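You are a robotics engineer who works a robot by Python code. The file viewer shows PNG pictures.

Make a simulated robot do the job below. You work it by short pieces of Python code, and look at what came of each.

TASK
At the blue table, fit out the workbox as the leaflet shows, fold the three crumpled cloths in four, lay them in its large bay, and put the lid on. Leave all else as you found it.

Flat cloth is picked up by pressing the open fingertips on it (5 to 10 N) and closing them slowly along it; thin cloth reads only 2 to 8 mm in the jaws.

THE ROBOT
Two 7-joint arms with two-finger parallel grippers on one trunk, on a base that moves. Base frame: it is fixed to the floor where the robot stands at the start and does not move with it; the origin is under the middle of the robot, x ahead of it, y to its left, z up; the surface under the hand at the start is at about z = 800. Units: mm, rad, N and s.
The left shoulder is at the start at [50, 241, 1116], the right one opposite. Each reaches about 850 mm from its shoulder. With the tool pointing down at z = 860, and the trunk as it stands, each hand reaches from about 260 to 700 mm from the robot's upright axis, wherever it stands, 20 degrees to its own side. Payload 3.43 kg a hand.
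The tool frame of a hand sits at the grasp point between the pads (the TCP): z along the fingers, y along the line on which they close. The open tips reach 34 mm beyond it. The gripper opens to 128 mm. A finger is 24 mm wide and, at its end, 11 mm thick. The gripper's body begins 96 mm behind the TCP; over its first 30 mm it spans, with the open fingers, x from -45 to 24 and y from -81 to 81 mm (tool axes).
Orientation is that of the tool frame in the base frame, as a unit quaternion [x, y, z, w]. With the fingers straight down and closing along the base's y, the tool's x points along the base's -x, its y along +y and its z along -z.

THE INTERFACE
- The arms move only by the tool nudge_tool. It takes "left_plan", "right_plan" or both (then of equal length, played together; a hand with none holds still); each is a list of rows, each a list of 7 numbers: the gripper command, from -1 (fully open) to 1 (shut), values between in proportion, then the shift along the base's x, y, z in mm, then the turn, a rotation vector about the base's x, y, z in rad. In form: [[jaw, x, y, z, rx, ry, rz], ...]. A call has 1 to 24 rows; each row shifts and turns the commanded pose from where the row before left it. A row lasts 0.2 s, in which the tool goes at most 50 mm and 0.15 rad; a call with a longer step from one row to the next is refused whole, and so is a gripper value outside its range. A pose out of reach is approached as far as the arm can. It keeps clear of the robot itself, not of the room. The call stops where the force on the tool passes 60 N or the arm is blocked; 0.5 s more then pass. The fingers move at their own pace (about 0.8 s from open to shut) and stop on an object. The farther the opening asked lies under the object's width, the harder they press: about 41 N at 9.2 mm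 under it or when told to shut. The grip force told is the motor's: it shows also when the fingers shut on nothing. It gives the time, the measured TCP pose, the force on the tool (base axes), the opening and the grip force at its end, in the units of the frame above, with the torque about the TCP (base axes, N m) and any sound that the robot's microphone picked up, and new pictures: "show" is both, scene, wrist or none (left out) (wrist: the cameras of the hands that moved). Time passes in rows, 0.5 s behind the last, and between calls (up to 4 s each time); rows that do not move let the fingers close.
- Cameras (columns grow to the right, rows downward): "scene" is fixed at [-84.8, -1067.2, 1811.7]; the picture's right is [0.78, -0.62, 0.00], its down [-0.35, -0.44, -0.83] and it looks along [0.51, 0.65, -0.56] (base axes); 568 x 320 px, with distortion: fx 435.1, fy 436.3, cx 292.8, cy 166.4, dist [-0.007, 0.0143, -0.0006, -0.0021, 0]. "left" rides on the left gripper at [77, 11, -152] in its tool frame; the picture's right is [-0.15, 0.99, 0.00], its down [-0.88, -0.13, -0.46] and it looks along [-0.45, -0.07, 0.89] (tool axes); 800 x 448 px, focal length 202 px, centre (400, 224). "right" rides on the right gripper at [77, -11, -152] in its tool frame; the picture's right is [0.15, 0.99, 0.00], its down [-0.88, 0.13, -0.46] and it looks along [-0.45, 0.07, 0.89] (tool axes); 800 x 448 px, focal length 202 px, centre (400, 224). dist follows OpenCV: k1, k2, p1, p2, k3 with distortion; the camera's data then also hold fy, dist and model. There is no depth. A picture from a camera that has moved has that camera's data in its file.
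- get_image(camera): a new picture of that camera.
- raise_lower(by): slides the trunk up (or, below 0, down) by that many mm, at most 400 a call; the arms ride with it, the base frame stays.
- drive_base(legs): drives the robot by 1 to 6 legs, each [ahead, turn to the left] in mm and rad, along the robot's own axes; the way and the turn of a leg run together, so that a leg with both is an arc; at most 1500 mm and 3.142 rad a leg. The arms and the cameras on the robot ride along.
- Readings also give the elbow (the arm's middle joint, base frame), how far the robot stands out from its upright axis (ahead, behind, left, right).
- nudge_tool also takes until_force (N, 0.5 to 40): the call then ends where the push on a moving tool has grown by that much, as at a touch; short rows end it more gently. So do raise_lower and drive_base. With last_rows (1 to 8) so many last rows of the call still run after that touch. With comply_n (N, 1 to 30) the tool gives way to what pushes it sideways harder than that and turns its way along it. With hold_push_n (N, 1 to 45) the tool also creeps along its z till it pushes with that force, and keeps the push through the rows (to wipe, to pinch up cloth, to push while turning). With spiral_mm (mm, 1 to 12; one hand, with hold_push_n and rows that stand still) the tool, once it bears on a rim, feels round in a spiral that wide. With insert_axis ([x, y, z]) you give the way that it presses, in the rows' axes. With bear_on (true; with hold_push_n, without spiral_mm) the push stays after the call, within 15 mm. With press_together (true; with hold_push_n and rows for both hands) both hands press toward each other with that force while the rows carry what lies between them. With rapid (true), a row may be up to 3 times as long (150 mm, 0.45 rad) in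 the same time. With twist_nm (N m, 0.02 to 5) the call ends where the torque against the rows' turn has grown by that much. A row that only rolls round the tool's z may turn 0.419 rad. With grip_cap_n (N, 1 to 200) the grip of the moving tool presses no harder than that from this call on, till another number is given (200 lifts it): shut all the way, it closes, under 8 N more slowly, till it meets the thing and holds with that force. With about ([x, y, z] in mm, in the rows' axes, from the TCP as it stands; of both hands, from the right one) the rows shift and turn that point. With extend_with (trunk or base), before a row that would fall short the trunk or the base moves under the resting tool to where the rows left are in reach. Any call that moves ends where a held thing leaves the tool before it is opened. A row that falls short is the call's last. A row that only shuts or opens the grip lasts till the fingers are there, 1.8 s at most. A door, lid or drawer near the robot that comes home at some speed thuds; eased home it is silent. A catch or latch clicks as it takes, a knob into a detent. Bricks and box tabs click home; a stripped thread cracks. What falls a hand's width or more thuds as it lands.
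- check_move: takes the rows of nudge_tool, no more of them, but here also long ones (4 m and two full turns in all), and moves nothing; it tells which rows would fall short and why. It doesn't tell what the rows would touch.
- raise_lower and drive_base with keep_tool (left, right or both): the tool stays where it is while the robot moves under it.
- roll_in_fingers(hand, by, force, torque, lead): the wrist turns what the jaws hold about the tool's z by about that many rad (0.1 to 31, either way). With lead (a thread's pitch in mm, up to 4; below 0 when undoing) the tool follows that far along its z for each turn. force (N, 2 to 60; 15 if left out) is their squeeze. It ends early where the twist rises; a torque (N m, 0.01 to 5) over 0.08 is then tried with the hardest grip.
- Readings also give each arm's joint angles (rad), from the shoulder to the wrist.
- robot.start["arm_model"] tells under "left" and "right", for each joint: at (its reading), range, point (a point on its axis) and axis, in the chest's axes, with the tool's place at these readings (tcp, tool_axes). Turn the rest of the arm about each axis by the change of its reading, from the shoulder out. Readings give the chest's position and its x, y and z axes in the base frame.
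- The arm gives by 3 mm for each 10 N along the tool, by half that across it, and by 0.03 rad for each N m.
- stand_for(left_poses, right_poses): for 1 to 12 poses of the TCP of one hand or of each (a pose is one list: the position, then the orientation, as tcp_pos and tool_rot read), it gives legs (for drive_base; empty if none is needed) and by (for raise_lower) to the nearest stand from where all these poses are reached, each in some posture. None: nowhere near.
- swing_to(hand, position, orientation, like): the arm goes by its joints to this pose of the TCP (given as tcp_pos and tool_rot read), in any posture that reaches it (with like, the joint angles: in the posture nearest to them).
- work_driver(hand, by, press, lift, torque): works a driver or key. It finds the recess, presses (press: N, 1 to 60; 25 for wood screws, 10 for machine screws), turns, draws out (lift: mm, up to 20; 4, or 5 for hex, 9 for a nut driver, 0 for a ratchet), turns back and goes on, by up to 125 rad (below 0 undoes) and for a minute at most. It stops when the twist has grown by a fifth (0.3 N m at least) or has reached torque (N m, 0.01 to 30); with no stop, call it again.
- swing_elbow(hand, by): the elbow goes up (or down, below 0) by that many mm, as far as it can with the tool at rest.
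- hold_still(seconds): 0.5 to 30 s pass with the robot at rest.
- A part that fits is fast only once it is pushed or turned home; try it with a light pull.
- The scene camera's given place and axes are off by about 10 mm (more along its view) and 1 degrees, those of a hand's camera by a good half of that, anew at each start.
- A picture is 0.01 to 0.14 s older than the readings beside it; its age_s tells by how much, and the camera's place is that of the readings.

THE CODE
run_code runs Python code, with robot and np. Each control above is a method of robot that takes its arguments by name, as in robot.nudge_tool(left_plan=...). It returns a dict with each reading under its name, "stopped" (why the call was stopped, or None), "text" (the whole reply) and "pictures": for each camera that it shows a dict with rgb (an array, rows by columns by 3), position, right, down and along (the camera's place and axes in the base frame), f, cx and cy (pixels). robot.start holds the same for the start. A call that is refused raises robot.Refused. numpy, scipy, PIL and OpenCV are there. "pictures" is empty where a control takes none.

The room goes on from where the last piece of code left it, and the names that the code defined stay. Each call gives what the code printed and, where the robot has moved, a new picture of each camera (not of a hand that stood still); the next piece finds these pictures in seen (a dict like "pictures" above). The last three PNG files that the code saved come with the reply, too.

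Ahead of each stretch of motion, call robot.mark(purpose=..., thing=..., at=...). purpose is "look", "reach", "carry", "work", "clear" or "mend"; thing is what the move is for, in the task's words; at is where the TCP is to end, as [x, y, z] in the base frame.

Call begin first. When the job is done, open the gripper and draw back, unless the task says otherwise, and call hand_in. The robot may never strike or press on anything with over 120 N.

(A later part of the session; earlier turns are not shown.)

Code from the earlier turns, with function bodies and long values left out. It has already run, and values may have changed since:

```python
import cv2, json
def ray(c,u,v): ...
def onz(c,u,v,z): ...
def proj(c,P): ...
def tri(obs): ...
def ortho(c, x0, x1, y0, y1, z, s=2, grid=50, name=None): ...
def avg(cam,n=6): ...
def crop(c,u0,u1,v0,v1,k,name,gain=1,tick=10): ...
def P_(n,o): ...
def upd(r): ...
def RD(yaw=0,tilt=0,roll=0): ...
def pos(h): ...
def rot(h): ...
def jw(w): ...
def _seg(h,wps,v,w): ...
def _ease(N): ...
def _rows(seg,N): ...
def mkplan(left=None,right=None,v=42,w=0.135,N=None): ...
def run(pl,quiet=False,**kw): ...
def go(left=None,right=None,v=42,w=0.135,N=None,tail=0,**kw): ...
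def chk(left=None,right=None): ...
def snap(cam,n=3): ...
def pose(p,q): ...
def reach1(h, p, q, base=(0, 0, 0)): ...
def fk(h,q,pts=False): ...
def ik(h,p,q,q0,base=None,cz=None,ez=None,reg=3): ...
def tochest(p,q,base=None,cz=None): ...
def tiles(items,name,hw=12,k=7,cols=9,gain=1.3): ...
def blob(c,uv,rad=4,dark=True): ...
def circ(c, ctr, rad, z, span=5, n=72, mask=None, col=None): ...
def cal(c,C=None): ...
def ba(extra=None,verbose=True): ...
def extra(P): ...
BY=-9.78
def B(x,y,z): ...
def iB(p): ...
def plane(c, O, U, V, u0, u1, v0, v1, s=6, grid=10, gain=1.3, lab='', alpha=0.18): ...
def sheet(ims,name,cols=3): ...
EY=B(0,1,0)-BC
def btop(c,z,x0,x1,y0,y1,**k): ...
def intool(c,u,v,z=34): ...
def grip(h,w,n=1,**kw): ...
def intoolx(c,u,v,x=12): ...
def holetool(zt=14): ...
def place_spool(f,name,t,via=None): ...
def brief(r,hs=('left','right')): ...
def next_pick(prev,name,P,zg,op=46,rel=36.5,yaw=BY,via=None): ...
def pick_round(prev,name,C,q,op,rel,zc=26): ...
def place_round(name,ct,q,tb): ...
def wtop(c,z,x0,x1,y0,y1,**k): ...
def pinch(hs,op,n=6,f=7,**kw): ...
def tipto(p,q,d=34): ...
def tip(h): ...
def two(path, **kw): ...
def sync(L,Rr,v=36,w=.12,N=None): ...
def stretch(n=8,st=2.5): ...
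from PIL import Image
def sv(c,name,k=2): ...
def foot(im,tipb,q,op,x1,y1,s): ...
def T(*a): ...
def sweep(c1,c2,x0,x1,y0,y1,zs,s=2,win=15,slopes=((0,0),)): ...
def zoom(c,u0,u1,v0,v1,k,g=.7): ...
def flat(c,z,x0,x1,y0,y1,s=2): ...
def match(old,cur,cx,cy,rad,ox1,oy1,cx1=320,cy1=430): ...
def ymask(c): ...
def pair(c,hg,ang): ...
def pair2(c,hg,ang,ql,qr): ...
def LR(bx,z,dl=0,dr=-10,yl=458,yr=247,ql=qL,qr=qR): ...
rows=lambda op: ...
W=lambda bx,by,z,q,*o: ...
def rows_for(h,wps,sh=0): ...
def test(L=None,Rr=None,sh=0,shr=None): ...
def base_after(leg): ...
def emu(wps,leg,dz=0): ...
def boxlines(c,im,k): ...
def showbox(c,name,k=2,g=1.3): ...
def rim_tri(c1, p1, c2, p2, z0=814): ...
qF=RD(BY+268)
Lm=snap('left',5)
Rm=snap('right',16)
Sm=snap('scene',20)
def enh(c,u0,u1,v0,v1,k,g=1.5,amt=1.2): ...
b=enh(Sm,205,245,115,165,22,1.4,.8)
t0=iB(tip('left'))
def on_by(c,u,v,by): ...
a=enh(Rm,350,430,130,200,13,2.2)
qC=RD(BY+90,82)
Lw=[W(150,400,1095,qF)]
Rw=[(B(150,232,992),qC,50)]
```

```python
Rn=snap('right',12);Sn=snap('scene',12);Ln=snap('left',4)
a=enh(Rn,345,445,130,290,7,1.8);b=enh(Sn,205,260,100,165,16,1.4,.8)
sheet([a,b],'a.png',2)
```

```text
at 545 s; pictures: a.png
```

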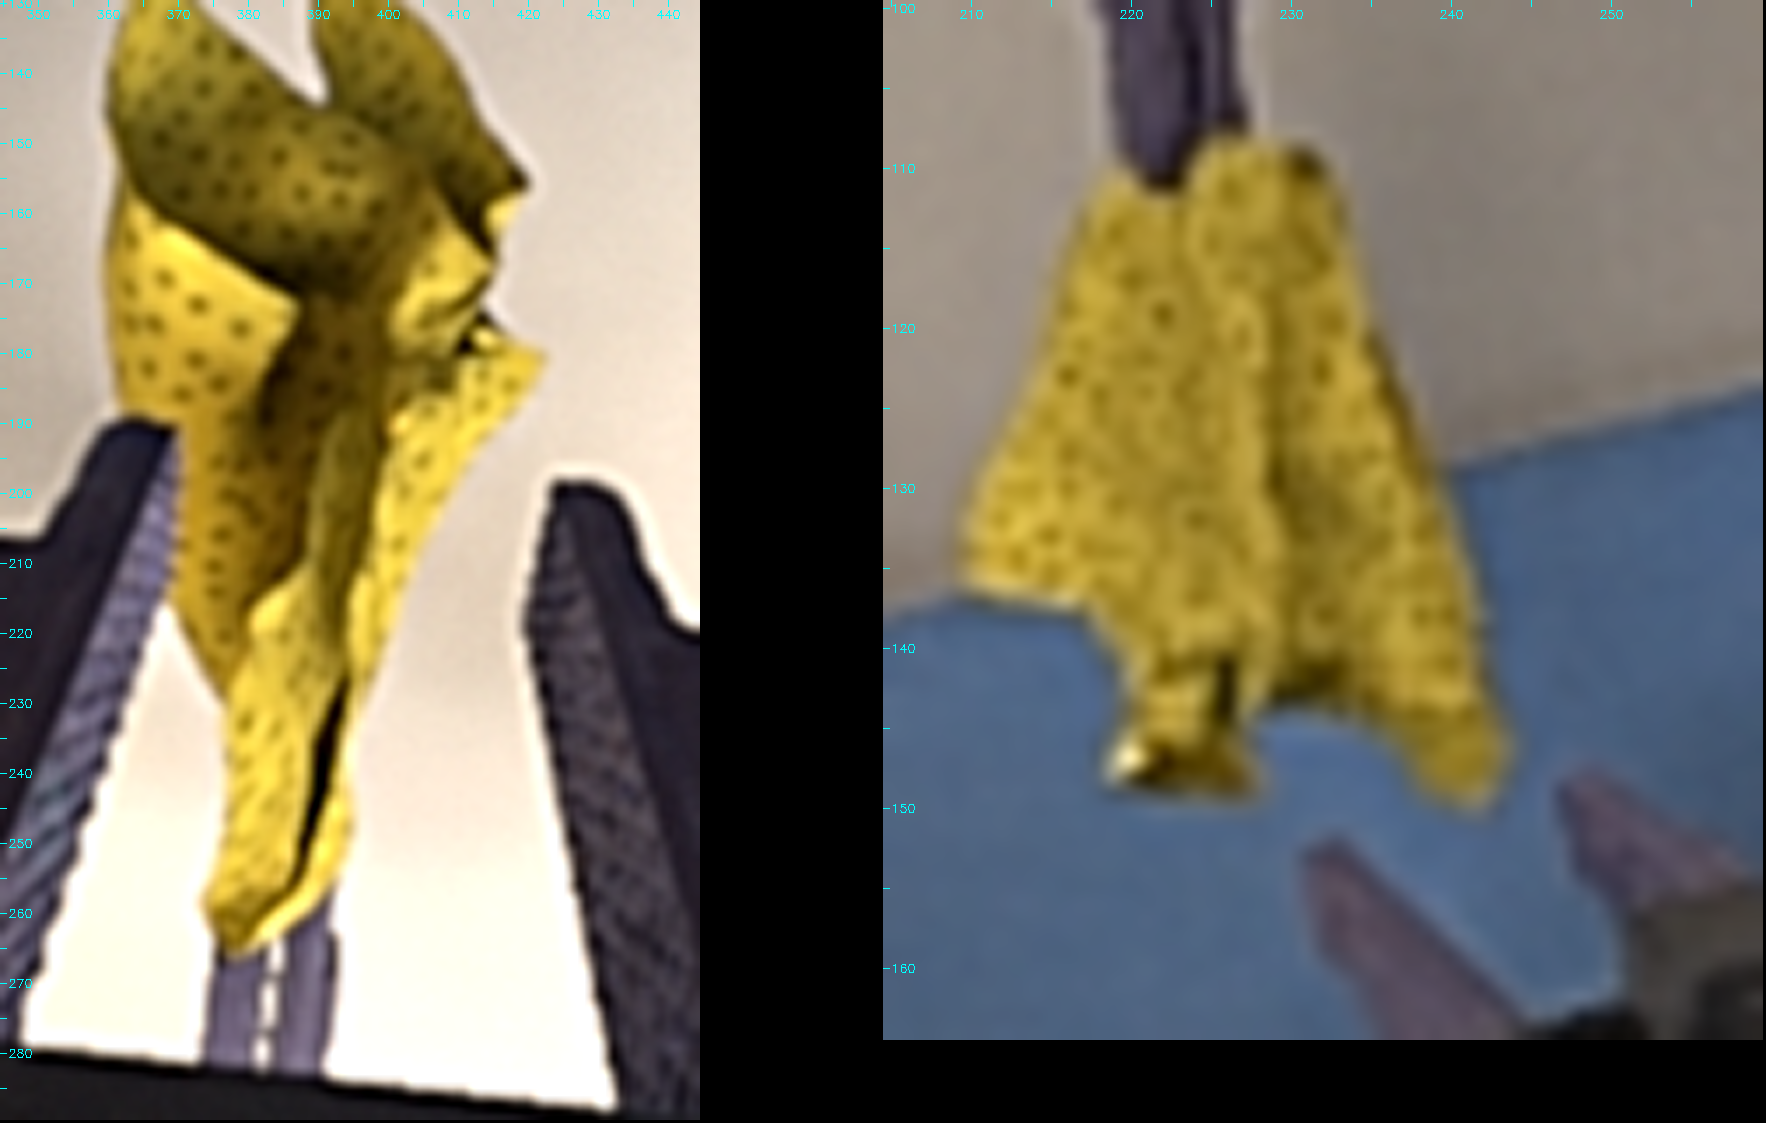

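```python
def shifted(c,dv):
    d=dict(c);d['position']=np.array(c['position'])+dv;return d
dv=np.array(Ln['tcp'])-np.array(Lm['tcp']);print(dv)
Rms=shifted(Rm,dv)
for nm,a,b in(('Y3 a',(387,184),(380.5,217)),('Y3 b',(392.5,184.5),(388.5,211)),('Y4 a',(400.5,184.5),(401,189)),('Y4 b',(411,185),(413,177)),('Y4 c',(394,182),(393,189)),('valley',(387.5,174),(387,172.5)),('lobe',(373,161),(368,161)),('Y2',(368.5,141),(367,122)),('Y1',(388,151),(390,121)),('L lobe',(417,194),(422,180)),('pt',(414,167),(420,156)),('top',(379,262),(378,266)),('gap top',(388,248),(386.5,254)),('edge',(396,201),(395,211))):
    P,res=T((Rms,*a),(Rn,*b));print(nm,iB(P),np.round(res,1).tolist(),proj(cal(Sn),P).round(1))
a=enh(Rm,360,425,155,265,10,1.9);b=enh(Rn,360,425,160,270,10,2.4)
sheet([a,b],'a.png',2)
```

```text
[ 0.4  0.8 50.2]
Y3 a [ 162.5  299.4 1012.7] [[-0.7, -0.1], [0.7, 0.1]] [239.8 141.2]
Y3 b [ 154.6  312.9 1007.9] [[-0.2, -0.0], [0.2, 0.0]] [236.4 141.2]
Y4 a [140.7 367.8 987.8] [[-0.0, -0.0], [0.0, 0.0]] [227.6 140.1]
Y4 b [120.5 408.  972.3] [[-0.8, -0.1], [0.9, 0.2]] [219.  140.2]
Y4 c [152.2 359.5 988. ] [[-0.2, -0.0], [0.2, 0.0]] [231.3 140.3]
valley [164.4 380.3 968.4] [[-0.1, -0.0], [0.1, 0.0]] [232.7 141.4]
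lobe [191.3 366.4 955.3] [[-0.6, -0.2], [0.7, 0.1]] [241.  144.2]
Y2 [205.4 402.4 902.7] [[1.0, 0.3], [-1.3, -0.3]] [241.7 150.6]
Y1 [171.6 453.1 890.2] [[-0.3, -0.1], [0.3, 0.1]] [229.1 149.5]
L lobe [101.7 439.2 978.4] [[-0.1, -0.0], [0.1, 0.0]] [211.2 136.4]
pt [117.3 404.2 938.3] [[0.2, 0.0], [-0.2, -0.0]] [219.5 148.5]
top [ 159.5  356.6 1115.5] [[-0.3, -0.0], [0.2, 0.0]] [230.4 109.1]
gap top [ 148.6  359.1 1093.2] [[-0.2, -0.0], [0.2, 0.0]] [227.8 115.2]
edge [ 145.2  356.3 1019.2] [[-0.0, -0.0], [0.0, 0.0]] [229.1 133.8]
at 545 s; pictures: a.png
```

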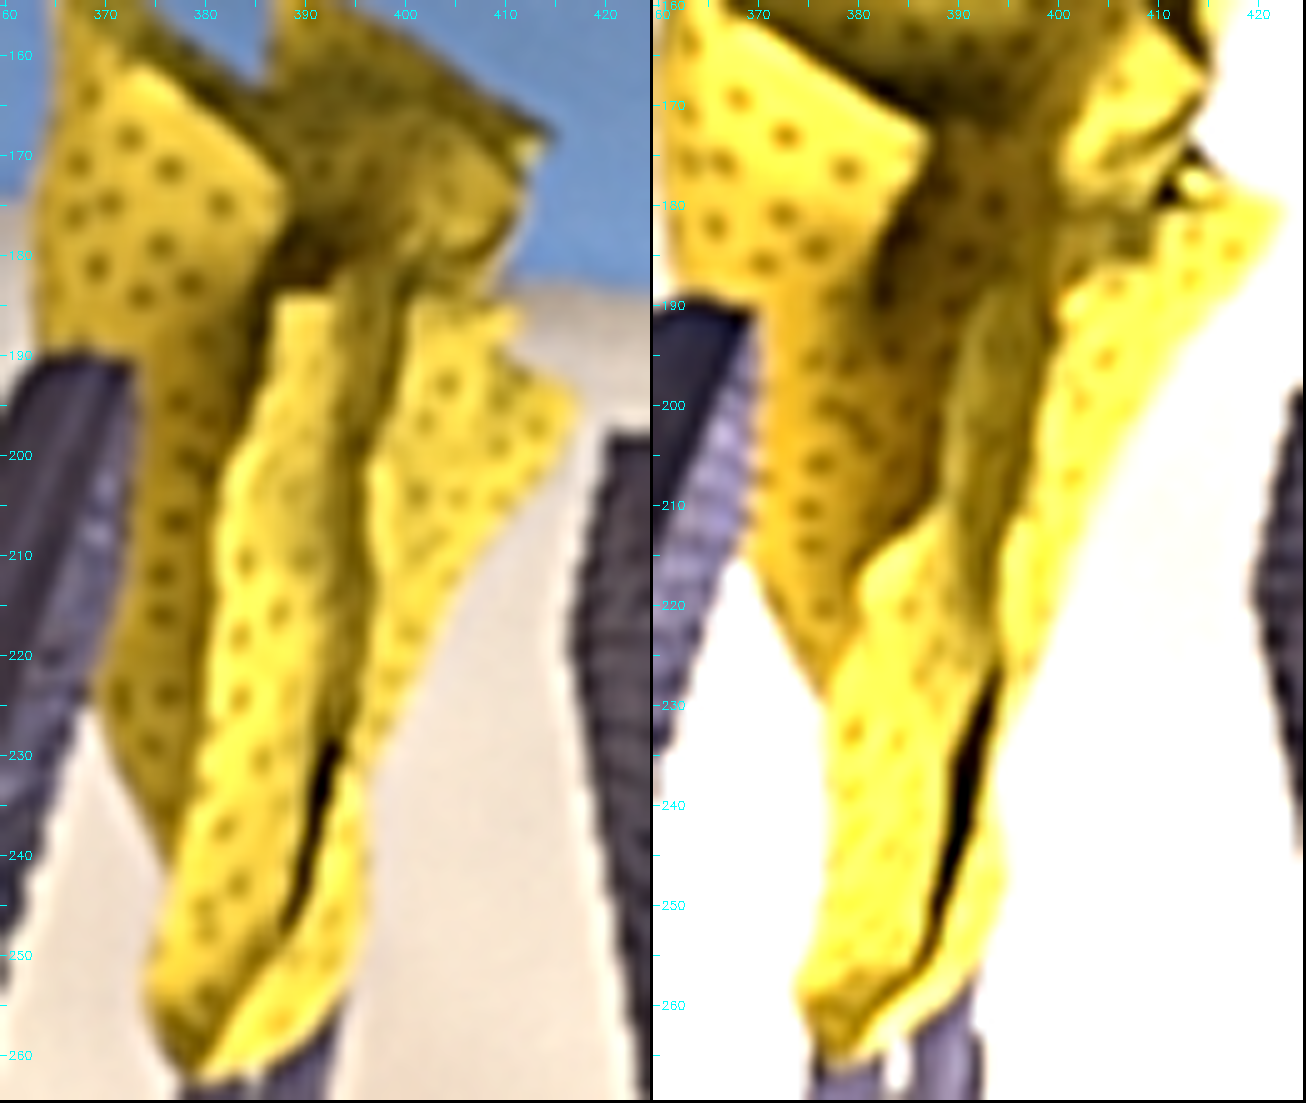

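```python
Rw=[(tipto(B(156,295,1017),qC),qC,40),(tipto(B(156,327,1015),qC),qC,34)]
print(test(None,Rw))
r=go(right=Rw,v=16,quiet=True)
Ro2=snap('right',4)
r=run({'right_plan':[[jw(22),0,0,0,0,0,0],[jw(10),0,0,0,0,0,0],[1,0,0,0,0,0,0]]})
Rp=snap('right',6);Sp=snap('scene',10)
a=enh(Ro2,345,445,110,280,6,1.8);b=enh(Rp,345,445,110,280,6,1.8);c=enh(Sp,205,260,100,165,12,1.4,.8)
sheet([a,b,c],'a.png',3)
```

```text
every row is in reach
right [ 585.6   83.8 1020. ] ytr [79.6 81.7  0.7] F [1.8 0.9 0.4] open 1.7 grip 8.8 elb [ 329. -355. 1051.]
t 553.2 stopped:
at 553 s; pictures: scene, right, a.png
```

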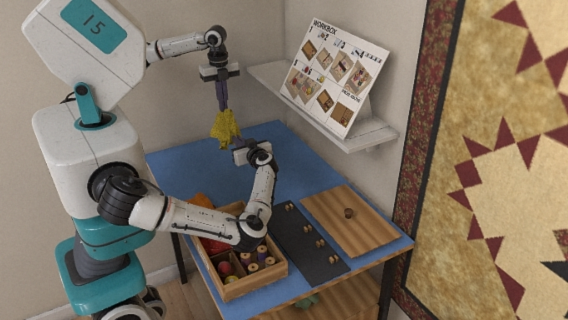

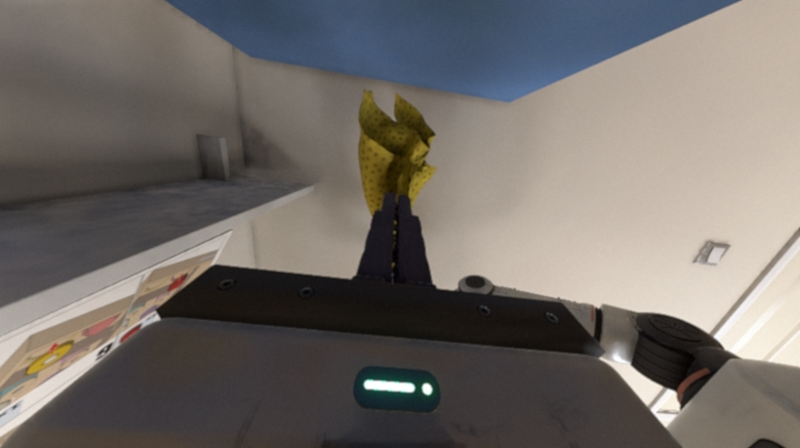

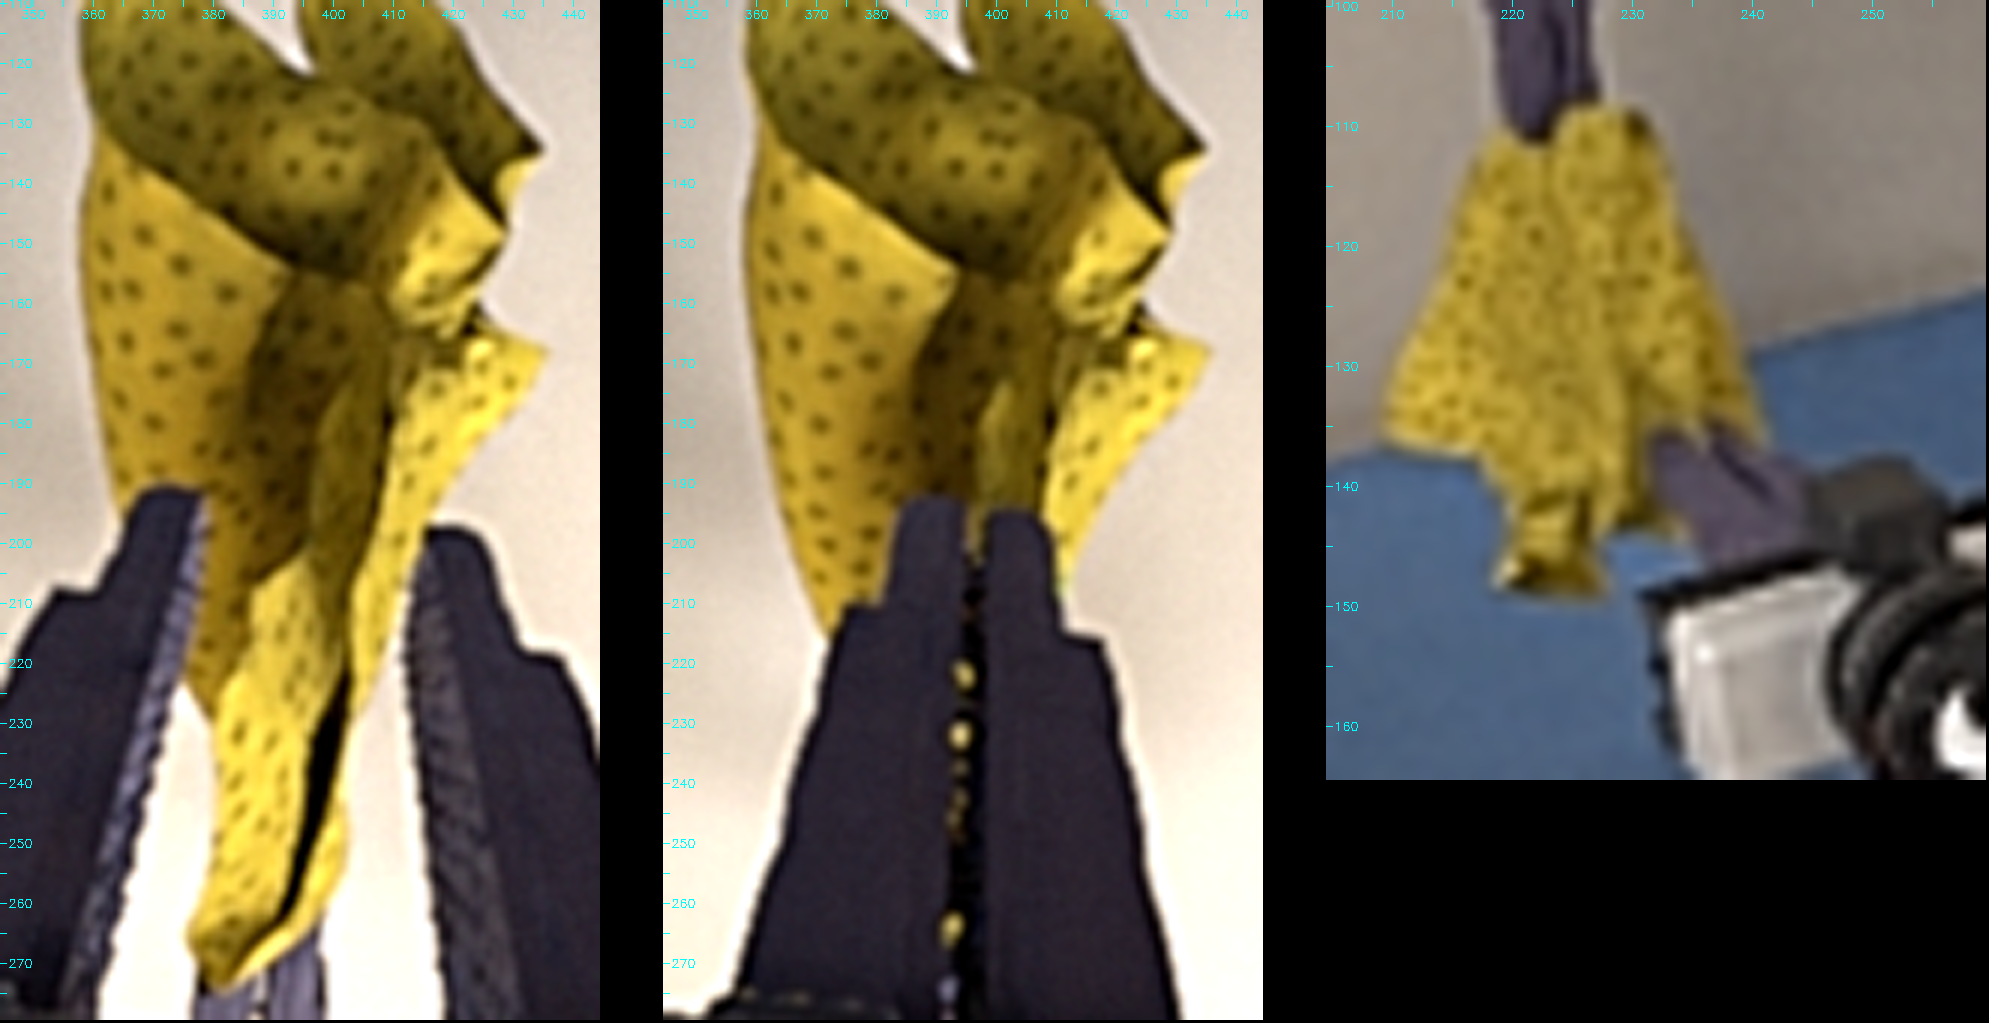

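```python
qa=RD(BY+90,58);qb=RD(BY+90,22)
Rw=[W(150,308,1075,qa),W(132,258,1150,qb)]
Lw=[W(150,400,1100,qF),W(134,350,1118,qF)]
print(test(Lw,Rw))
r=run(sync(Lw,Rw,v=20,w=.09))
Rp=snap('right',4);Sp=snap('scene',8);Lp=snap('left',4)
a=enh(Rp,320,480,90,270,5,1.5);b=enh(Lp,320,480,90,270,5,1.3,.3)
sheet([a,b],'a.png',2)
```

```text
every row is in reach
left [ 573.6  142.7 1152. ] ytr [-101.8    0.1    0.1] F [ 0.5  2.  -1.5] open 2.0 grip 26.1 elb [ 392.  369. 1308.]
right [ 554.1   39.1 1181.6] ytr [80.1 22.   0.2] F [0.9 0.2 0.6] open 1.7 grip 8.7 elb [ 364. -285. 1341.]
t 556.6 stopped:
at 558 s; pictures: scene, right, left, a.png
```

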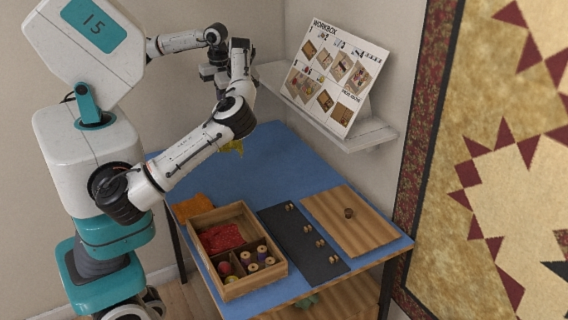

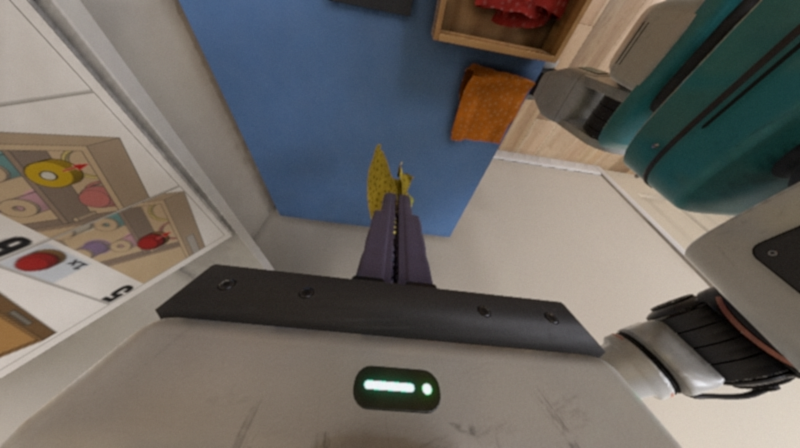

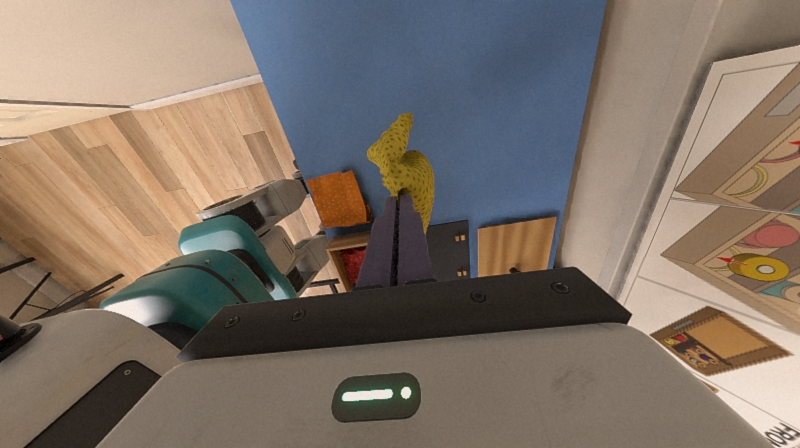

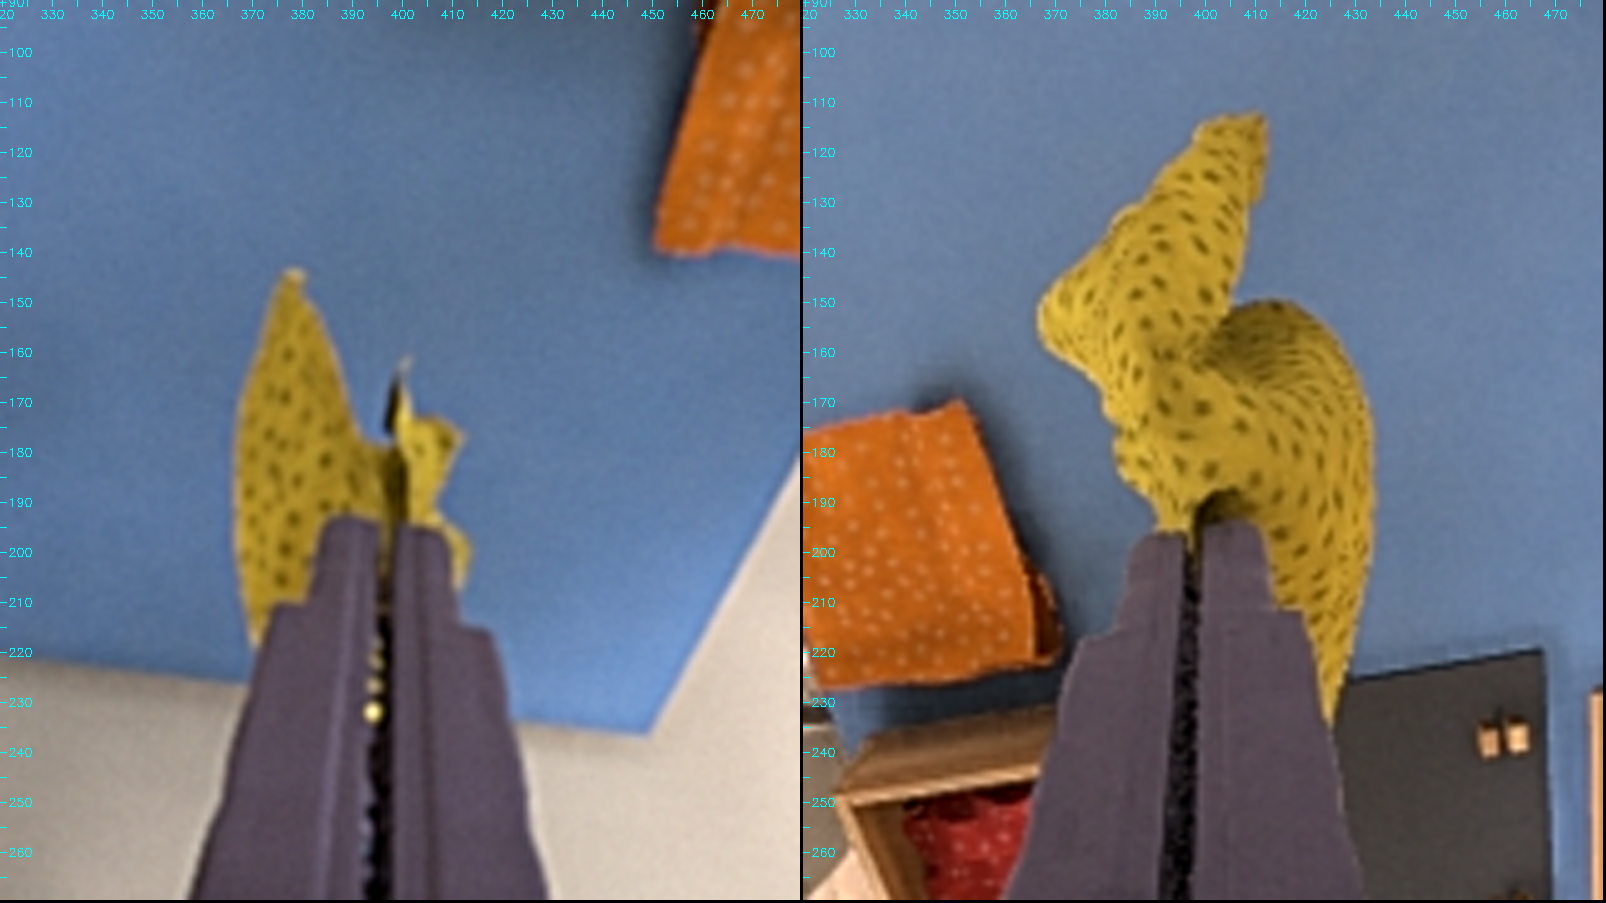

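```python
qb2=RD(BY+90,8)
for yw in(270,285,300):
    q=RD(BY+yw,58);q2=RD(BY+yw,80)
    d=np.array([np.cos(np.radians(yw)),np.sin(np.radians(yw))])
    c=np.array([125,285.])
    print(yw,test([W(134,380,1130,qF,30),(B(*(c-d*150),1060),RD(BY+yw,30)),(B(*(c-d*150),990),q),(B(*(c-d*0),930),q2)])[:220])
for yw in(90,110,130):
    q=RD(BY+yw,-58);q2=RD(BY+yw,-80)
    d=-np.array([np.cos(np.radians(yw)),np.sin(np.radians(yw))])
    c=np.array([125,285.])
    print(yw,test([W(134,400,1130,qF,30),W(110,480,1080,RD(BY+180)),(B(*(c-d*170),1040),RD(BY+yw,-30)),(B(*(c-d*150),990),q),(B(*(c-d*0),930),q2)])[:220])
```

```text
270 every row is in reach
285 every row is in reach
300 every row is in reach
90 every row is in reach
110 every row is in reach
130 every row is in reach
at 558 s; pictures: scene
```

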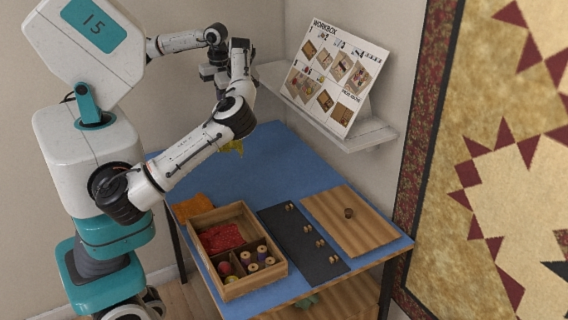

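```python
robot.mark(purpose='mend',thing='yellow cloth, take the second corner with the left hand',at=list(B(125,285,930)))
qD=RD(BY+282,62)
r=grip('left',30,2,quiet=True)
Lw=[W(132,385,1140,qF,36),(B(112,450,1110),RD(BY+275,25),46),(B(95,440,985),qD,54)]
Rw=[W(128,242,1178,qb2)]
print(test(Lw,Rw))
r=go(left=Lw,right=Rw,v=30,w=.12)
```

```text
every row is in reach
left [550.2 237.5 985.3] ytr [-88.   61.9   0.4] F [-0.1  0.4 -1.8] open 54.1 grip 0.1 elb [ 260.  519. 1173.]
right [ 547.9   32.7 1211.5] ytr [80.3  7.8 -0.3] F [ 0.3  0.5 -0.1] open 1.7 grip 9.1 elb [ 352. -220. 1367.]
t 561.9 stopped:
at 562 s; pictures: scene, right, left
```

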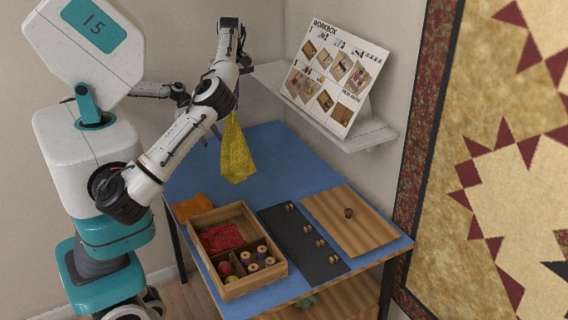

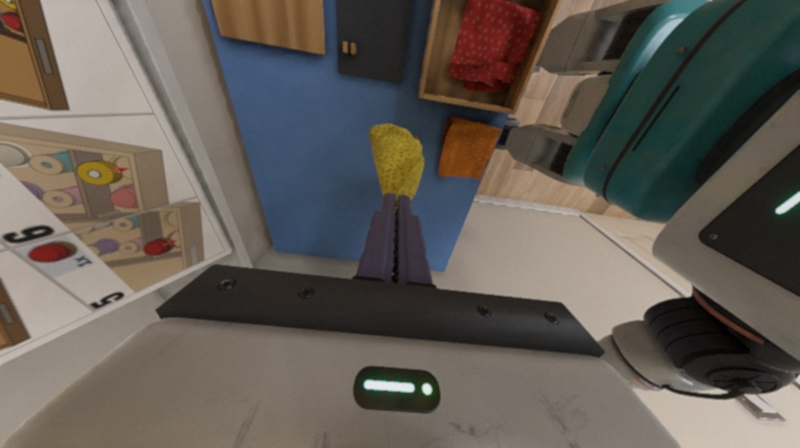

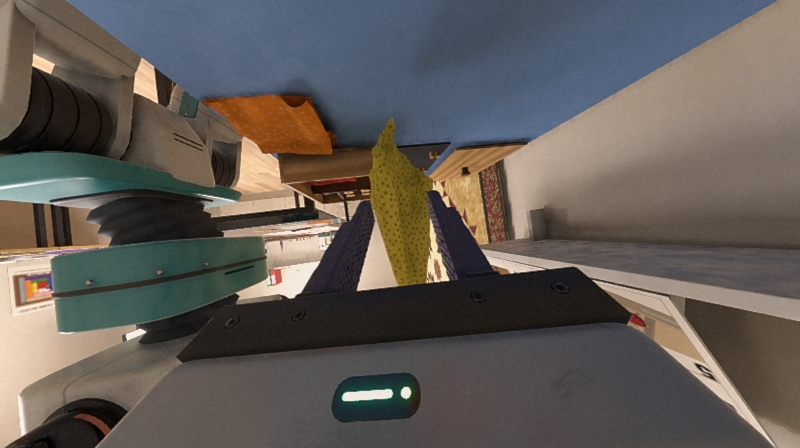

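```python
Lq=snap('left',8);Sq=snap('scene',12);Rq=snap('right',6)
a=enh(Lq,320,480,90,290,5,1.5,.4);b=enh(Sq,195,265,110,215,9.5,1.4,.8);c=enh(Rq,340,460,110,280,5,1.5,.8)
sheet([a,b],'a.png',2);Image.fromarray(c).save('b.png')
```

```text
at 565 s; pictures: a.png, b.png
```

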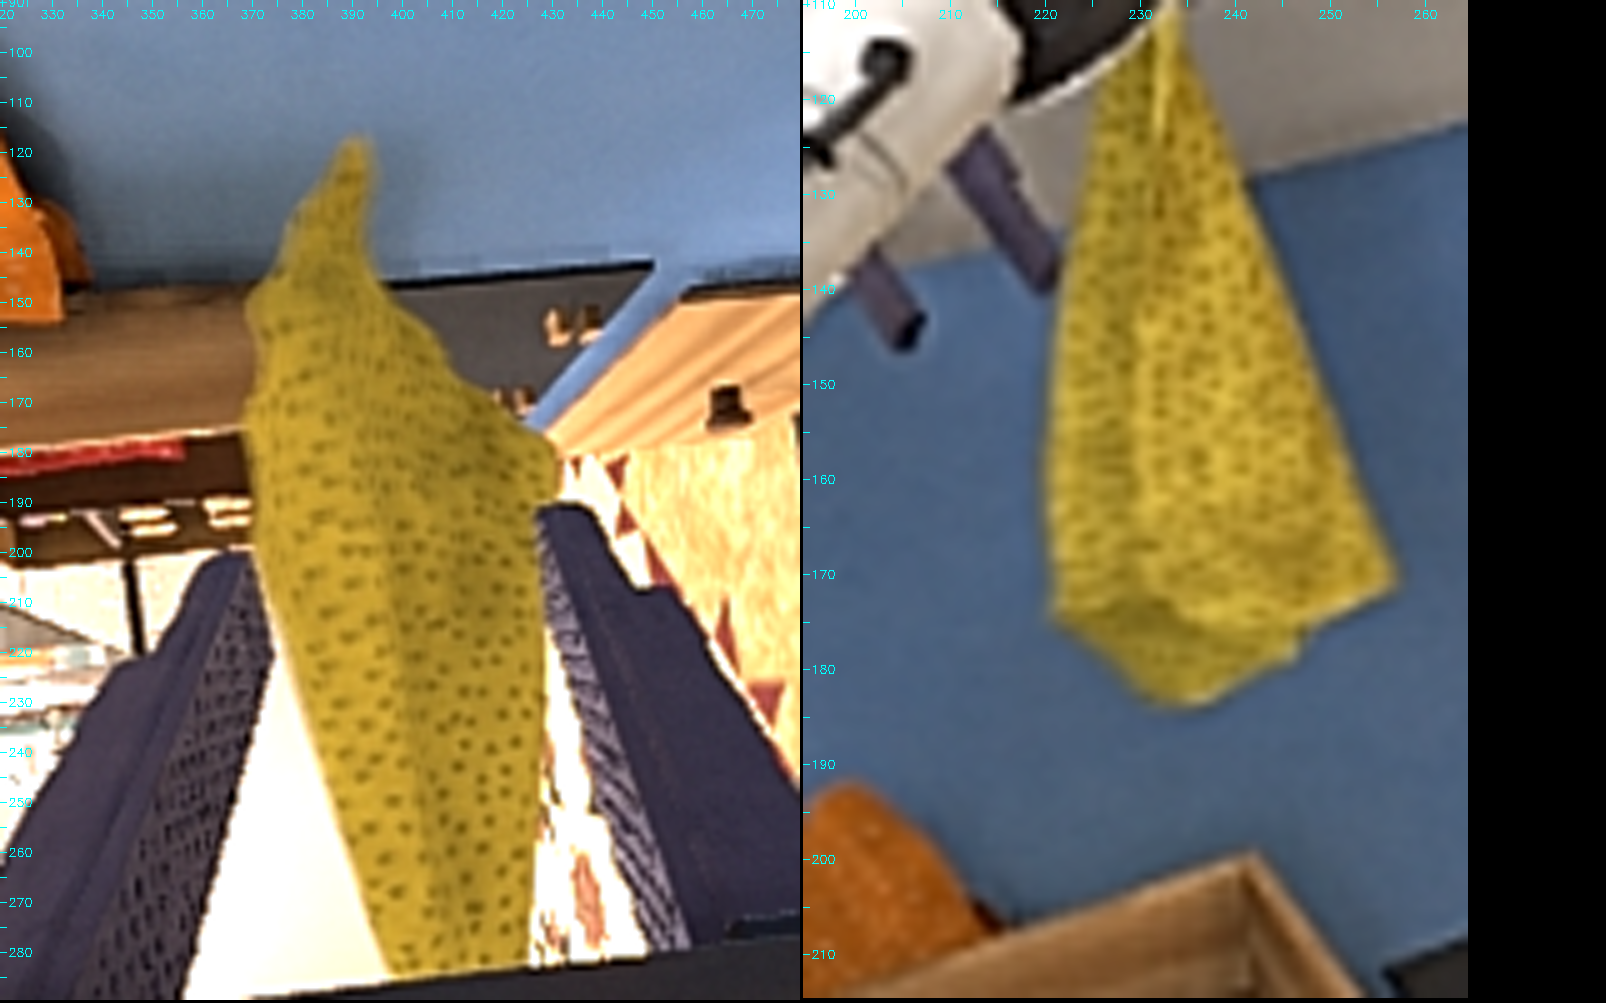

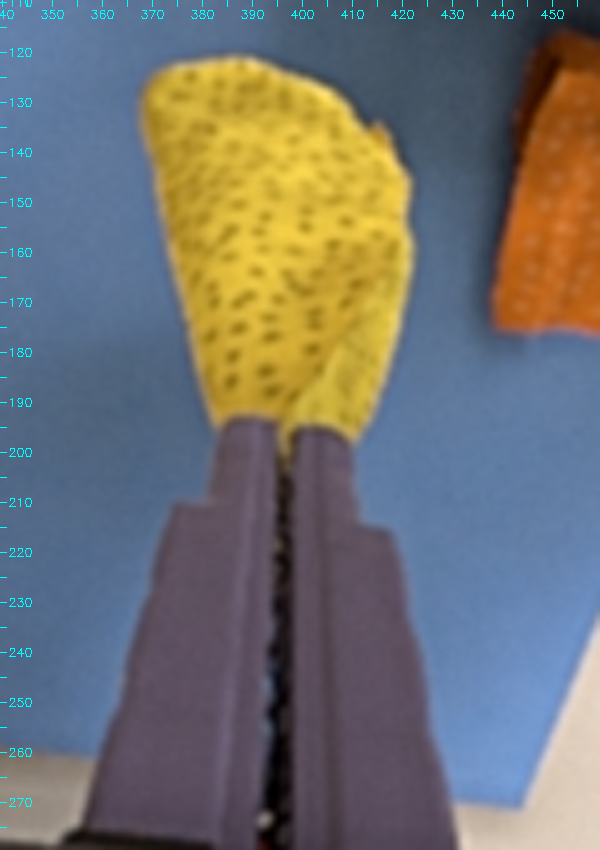

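```python
Lq=snap('left',8);Sq=snap('scene',20);Rq=snap('right',10)
print('tip',iB(tip('right')))
def epi(c1,uv,c2,zs):
    out=[]
    for z in zs:
        P=onz(cal(c1),*uv,z);out.append((iB(P).round().tolist(),[proj(cal(c),P).round(1).tolist() for c in c2],round(float(np.linalg.norm(P-tip('right'))))))
    return out
for nm,uv in(('Y4?',(221,174)),('Y2?',(230.5,172)),('far',(256.5,171)),('bottom',(234,184)),('b2',(246,179))):
    print(nm)
    for o in epi(Sq,uv,[Lq,Rq],(870,890,910,930,950)): print('  ',o)
a=enh(Sq,212,264,135,192,18,1.4,1.0);b=enh(Rq,360,435,110,205,11,1.4,1.0)
sheet([a,b],'a.png',2)
```

```text
tip [ 127.6  242.1 1177.8]
Y4?
   ([91.0, 338.0, 870.0], [[375.4, 141.2], [410.3, 178.2]], 324)
   ([82.0, 310.0, 890.0], [[371.4, 163.2], [415.9, 171.2]], 299)
   ([74.0, 283.0, 910.0], [[368.0, 181.8], [422.4, 163.2]], 276)
   ([65.0, 255.0, 930.0], [[365.1, 197.7], [429.9, 154.0]], 256)
   ([57.0, 228.0, 950.0], [[362.6, 211.3], [438.6, 143.2]], 239)
Y2?
   ([127.0, 332.0, 870.0], [[401.1, 141.0], [396.4, 174.0]], 321)
   ([118.0, 305.0, 890.0], [[394.6, 162.3], [401.5, 166.8]], 295)
   ([108.0, 278.0, 910.0], [[389.1, 180.4], [407.3, 158.5]], 271)
   ([99.0, 250.0, 930.0], [[384.3, 196.0], [414.1, 148.9]], 250)
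   ([90.0, 223.0, 950.0], [[380.2, 209.5], [422.0, 137.7]], 232)
far
   ([215.0, 290.0, 870.0], [[449.9, 148.4], [361.4, 151.3]], 324)
   ([204.0, 264.0, 890.0], [[440.1, 166.0], [365.2, 142.5]], 299)
   ([193.0, 237.0, 910.0], [[431.5, 181.3], [369.6, 132.3]], 276)
   ([182.0, 211.0, 930.0], [[424.0, 194.9], [374.6, 120.6]], 256)
   ([171.0, 184.0, 950.0], [[417.3, 207.0], [380.6, 106.7]], 239)
bottom
   ([109.0, 255.0, 870.0], [[385.6, 161.3], [408.5, 143.2]], 309)
   ([100.0, 230.0, 890.0], [[381.6, 177.0], [414.7, 133.7]], 289)
   ([92.0, 204.0, 910.0], [[378.1, 190.7], [421.9, 122.8]], 273)
   ([83.0, 178.0, 930.0], [[374.9, 203.0], [430.2, 110.0]], 260)
   ([74.0, 153.0, 950.0], [[372.1, 213.9], [440.1, 95.0]], 251)
b2
   ([160.0, 262.0, 870.0], [[414.2, 157.4], [386.1, 142.8]], 310)
   ([150.0, 236.0, 890.0], [[407.8, 173.4], [391.3, 133.3]], 289)
   ([140.0, 211.0, 910.0], [[402.2, 187.4], [397.2, 122.4]], 270)
   ([130.0, 185.0, 930.0], [[397.3, 199.9], [404.0, 109.7]], 254)
   ([120.0, 159.0, 950.0], [[392.8, 211.1], [412.2, 94.6]], 243)
at 565 s; pictures: a.png
```

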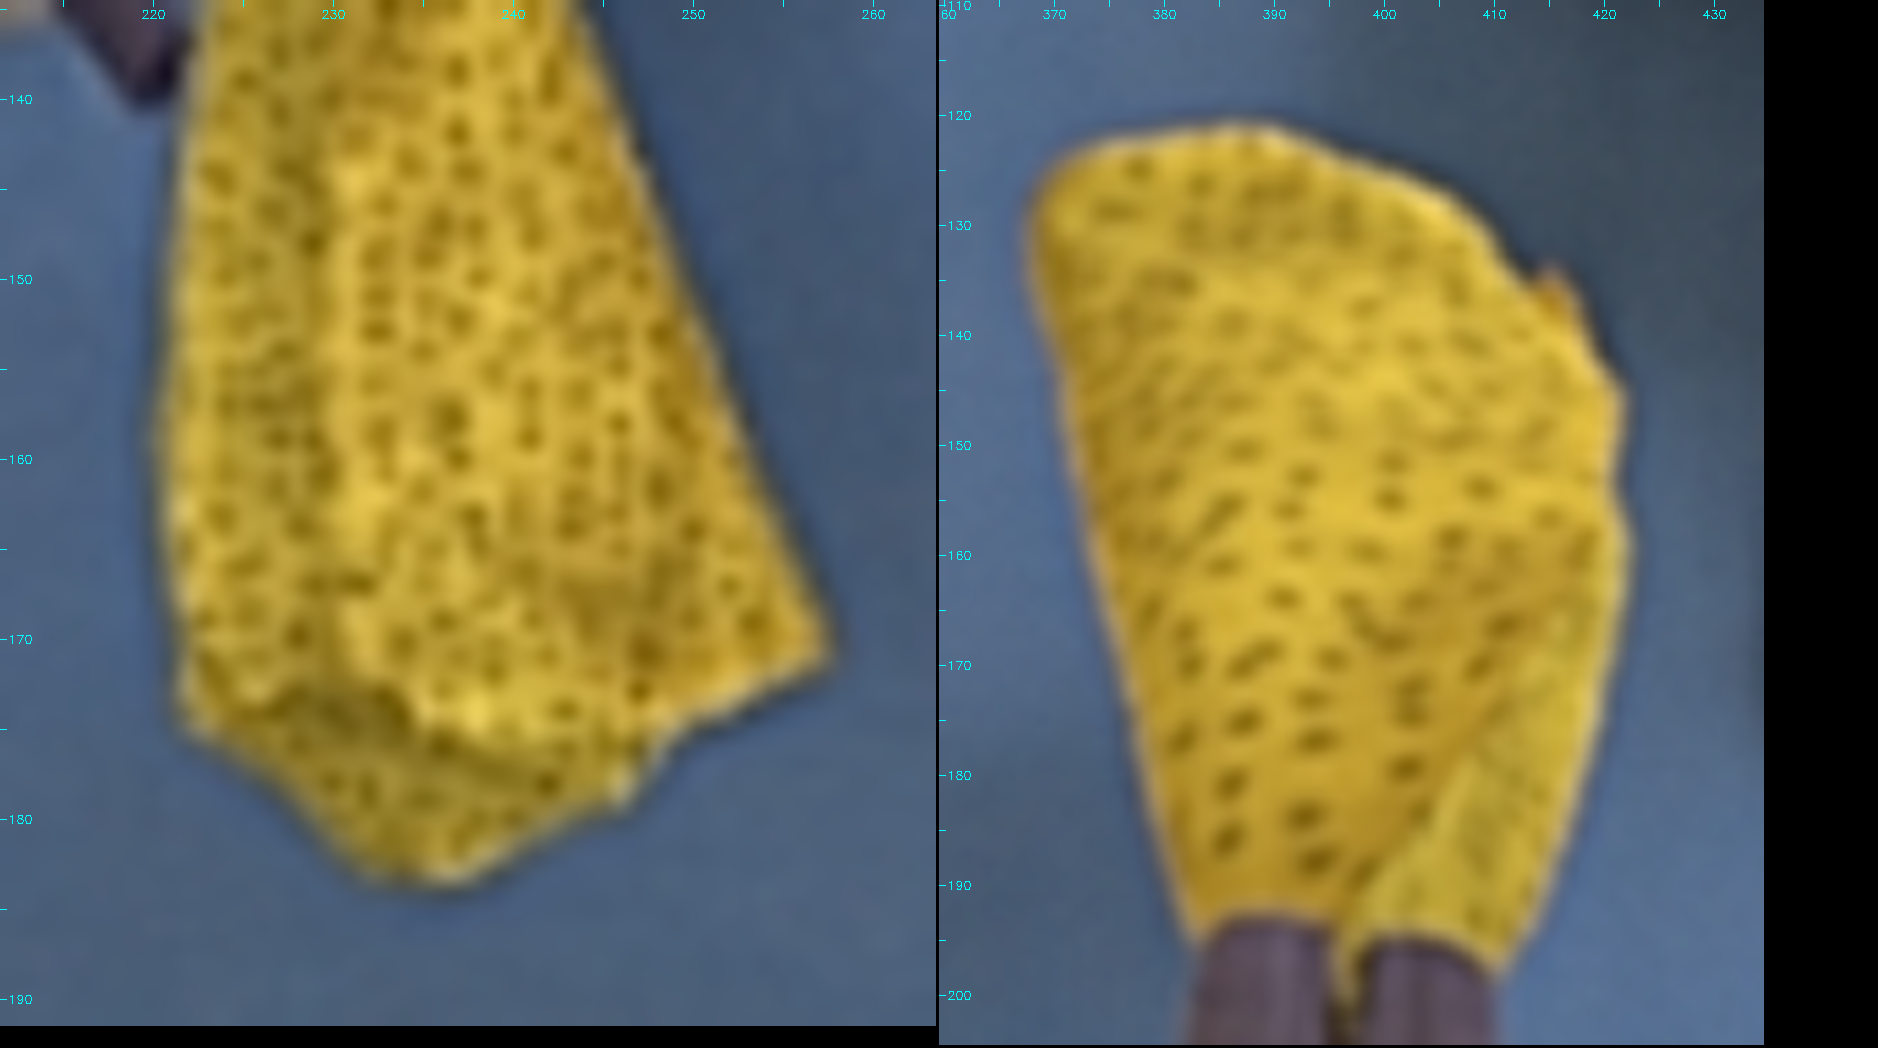

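```python
qb3=RD(BY+32,8)
Rw=[W(128,242,1182,qb3)]
print(test(None,Rw))
r=go(right=Rw,v=20,w=.08)
```

```text
every row is in reach
right [ 545.1   35.8 1215.4] ytr [22.1  8.1  0.1] F [ 0.6 -0.1  0.4] open 1.7 grip 8.8 elb [ 333. -210. 1395.]
t 568.0 stopped:
at 568 s; pictures: scene, right
```

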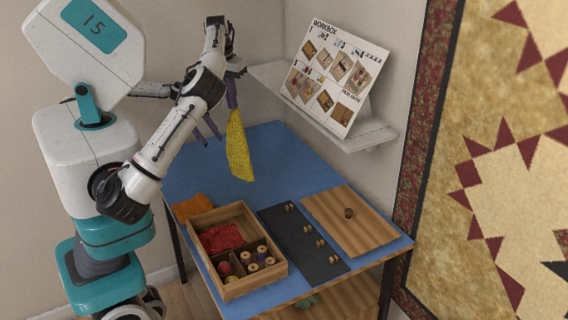

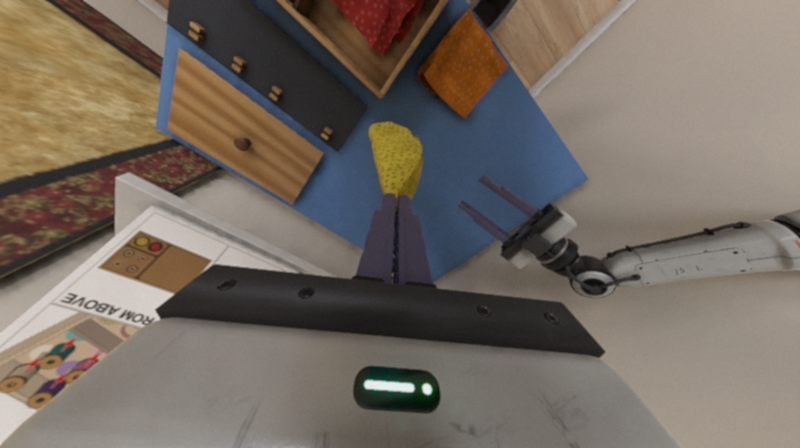

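```python
Lr=snap('left',8);Sr=snap('scene',12);Rr_=snap('right',6)
a=enh(Lr,340,460,100,290,5.5,1.6,.6);b=enh(Sr,195,265,110,215,9.5,1.4,.8);c=enh(Rr_,350,450,110,220,5,1.5,.8)
sheet([a,b],'a.png',2);Image.fromarray(c).save('b.png')
```

```text
at 568 s; pictures: a.png, b.png
```

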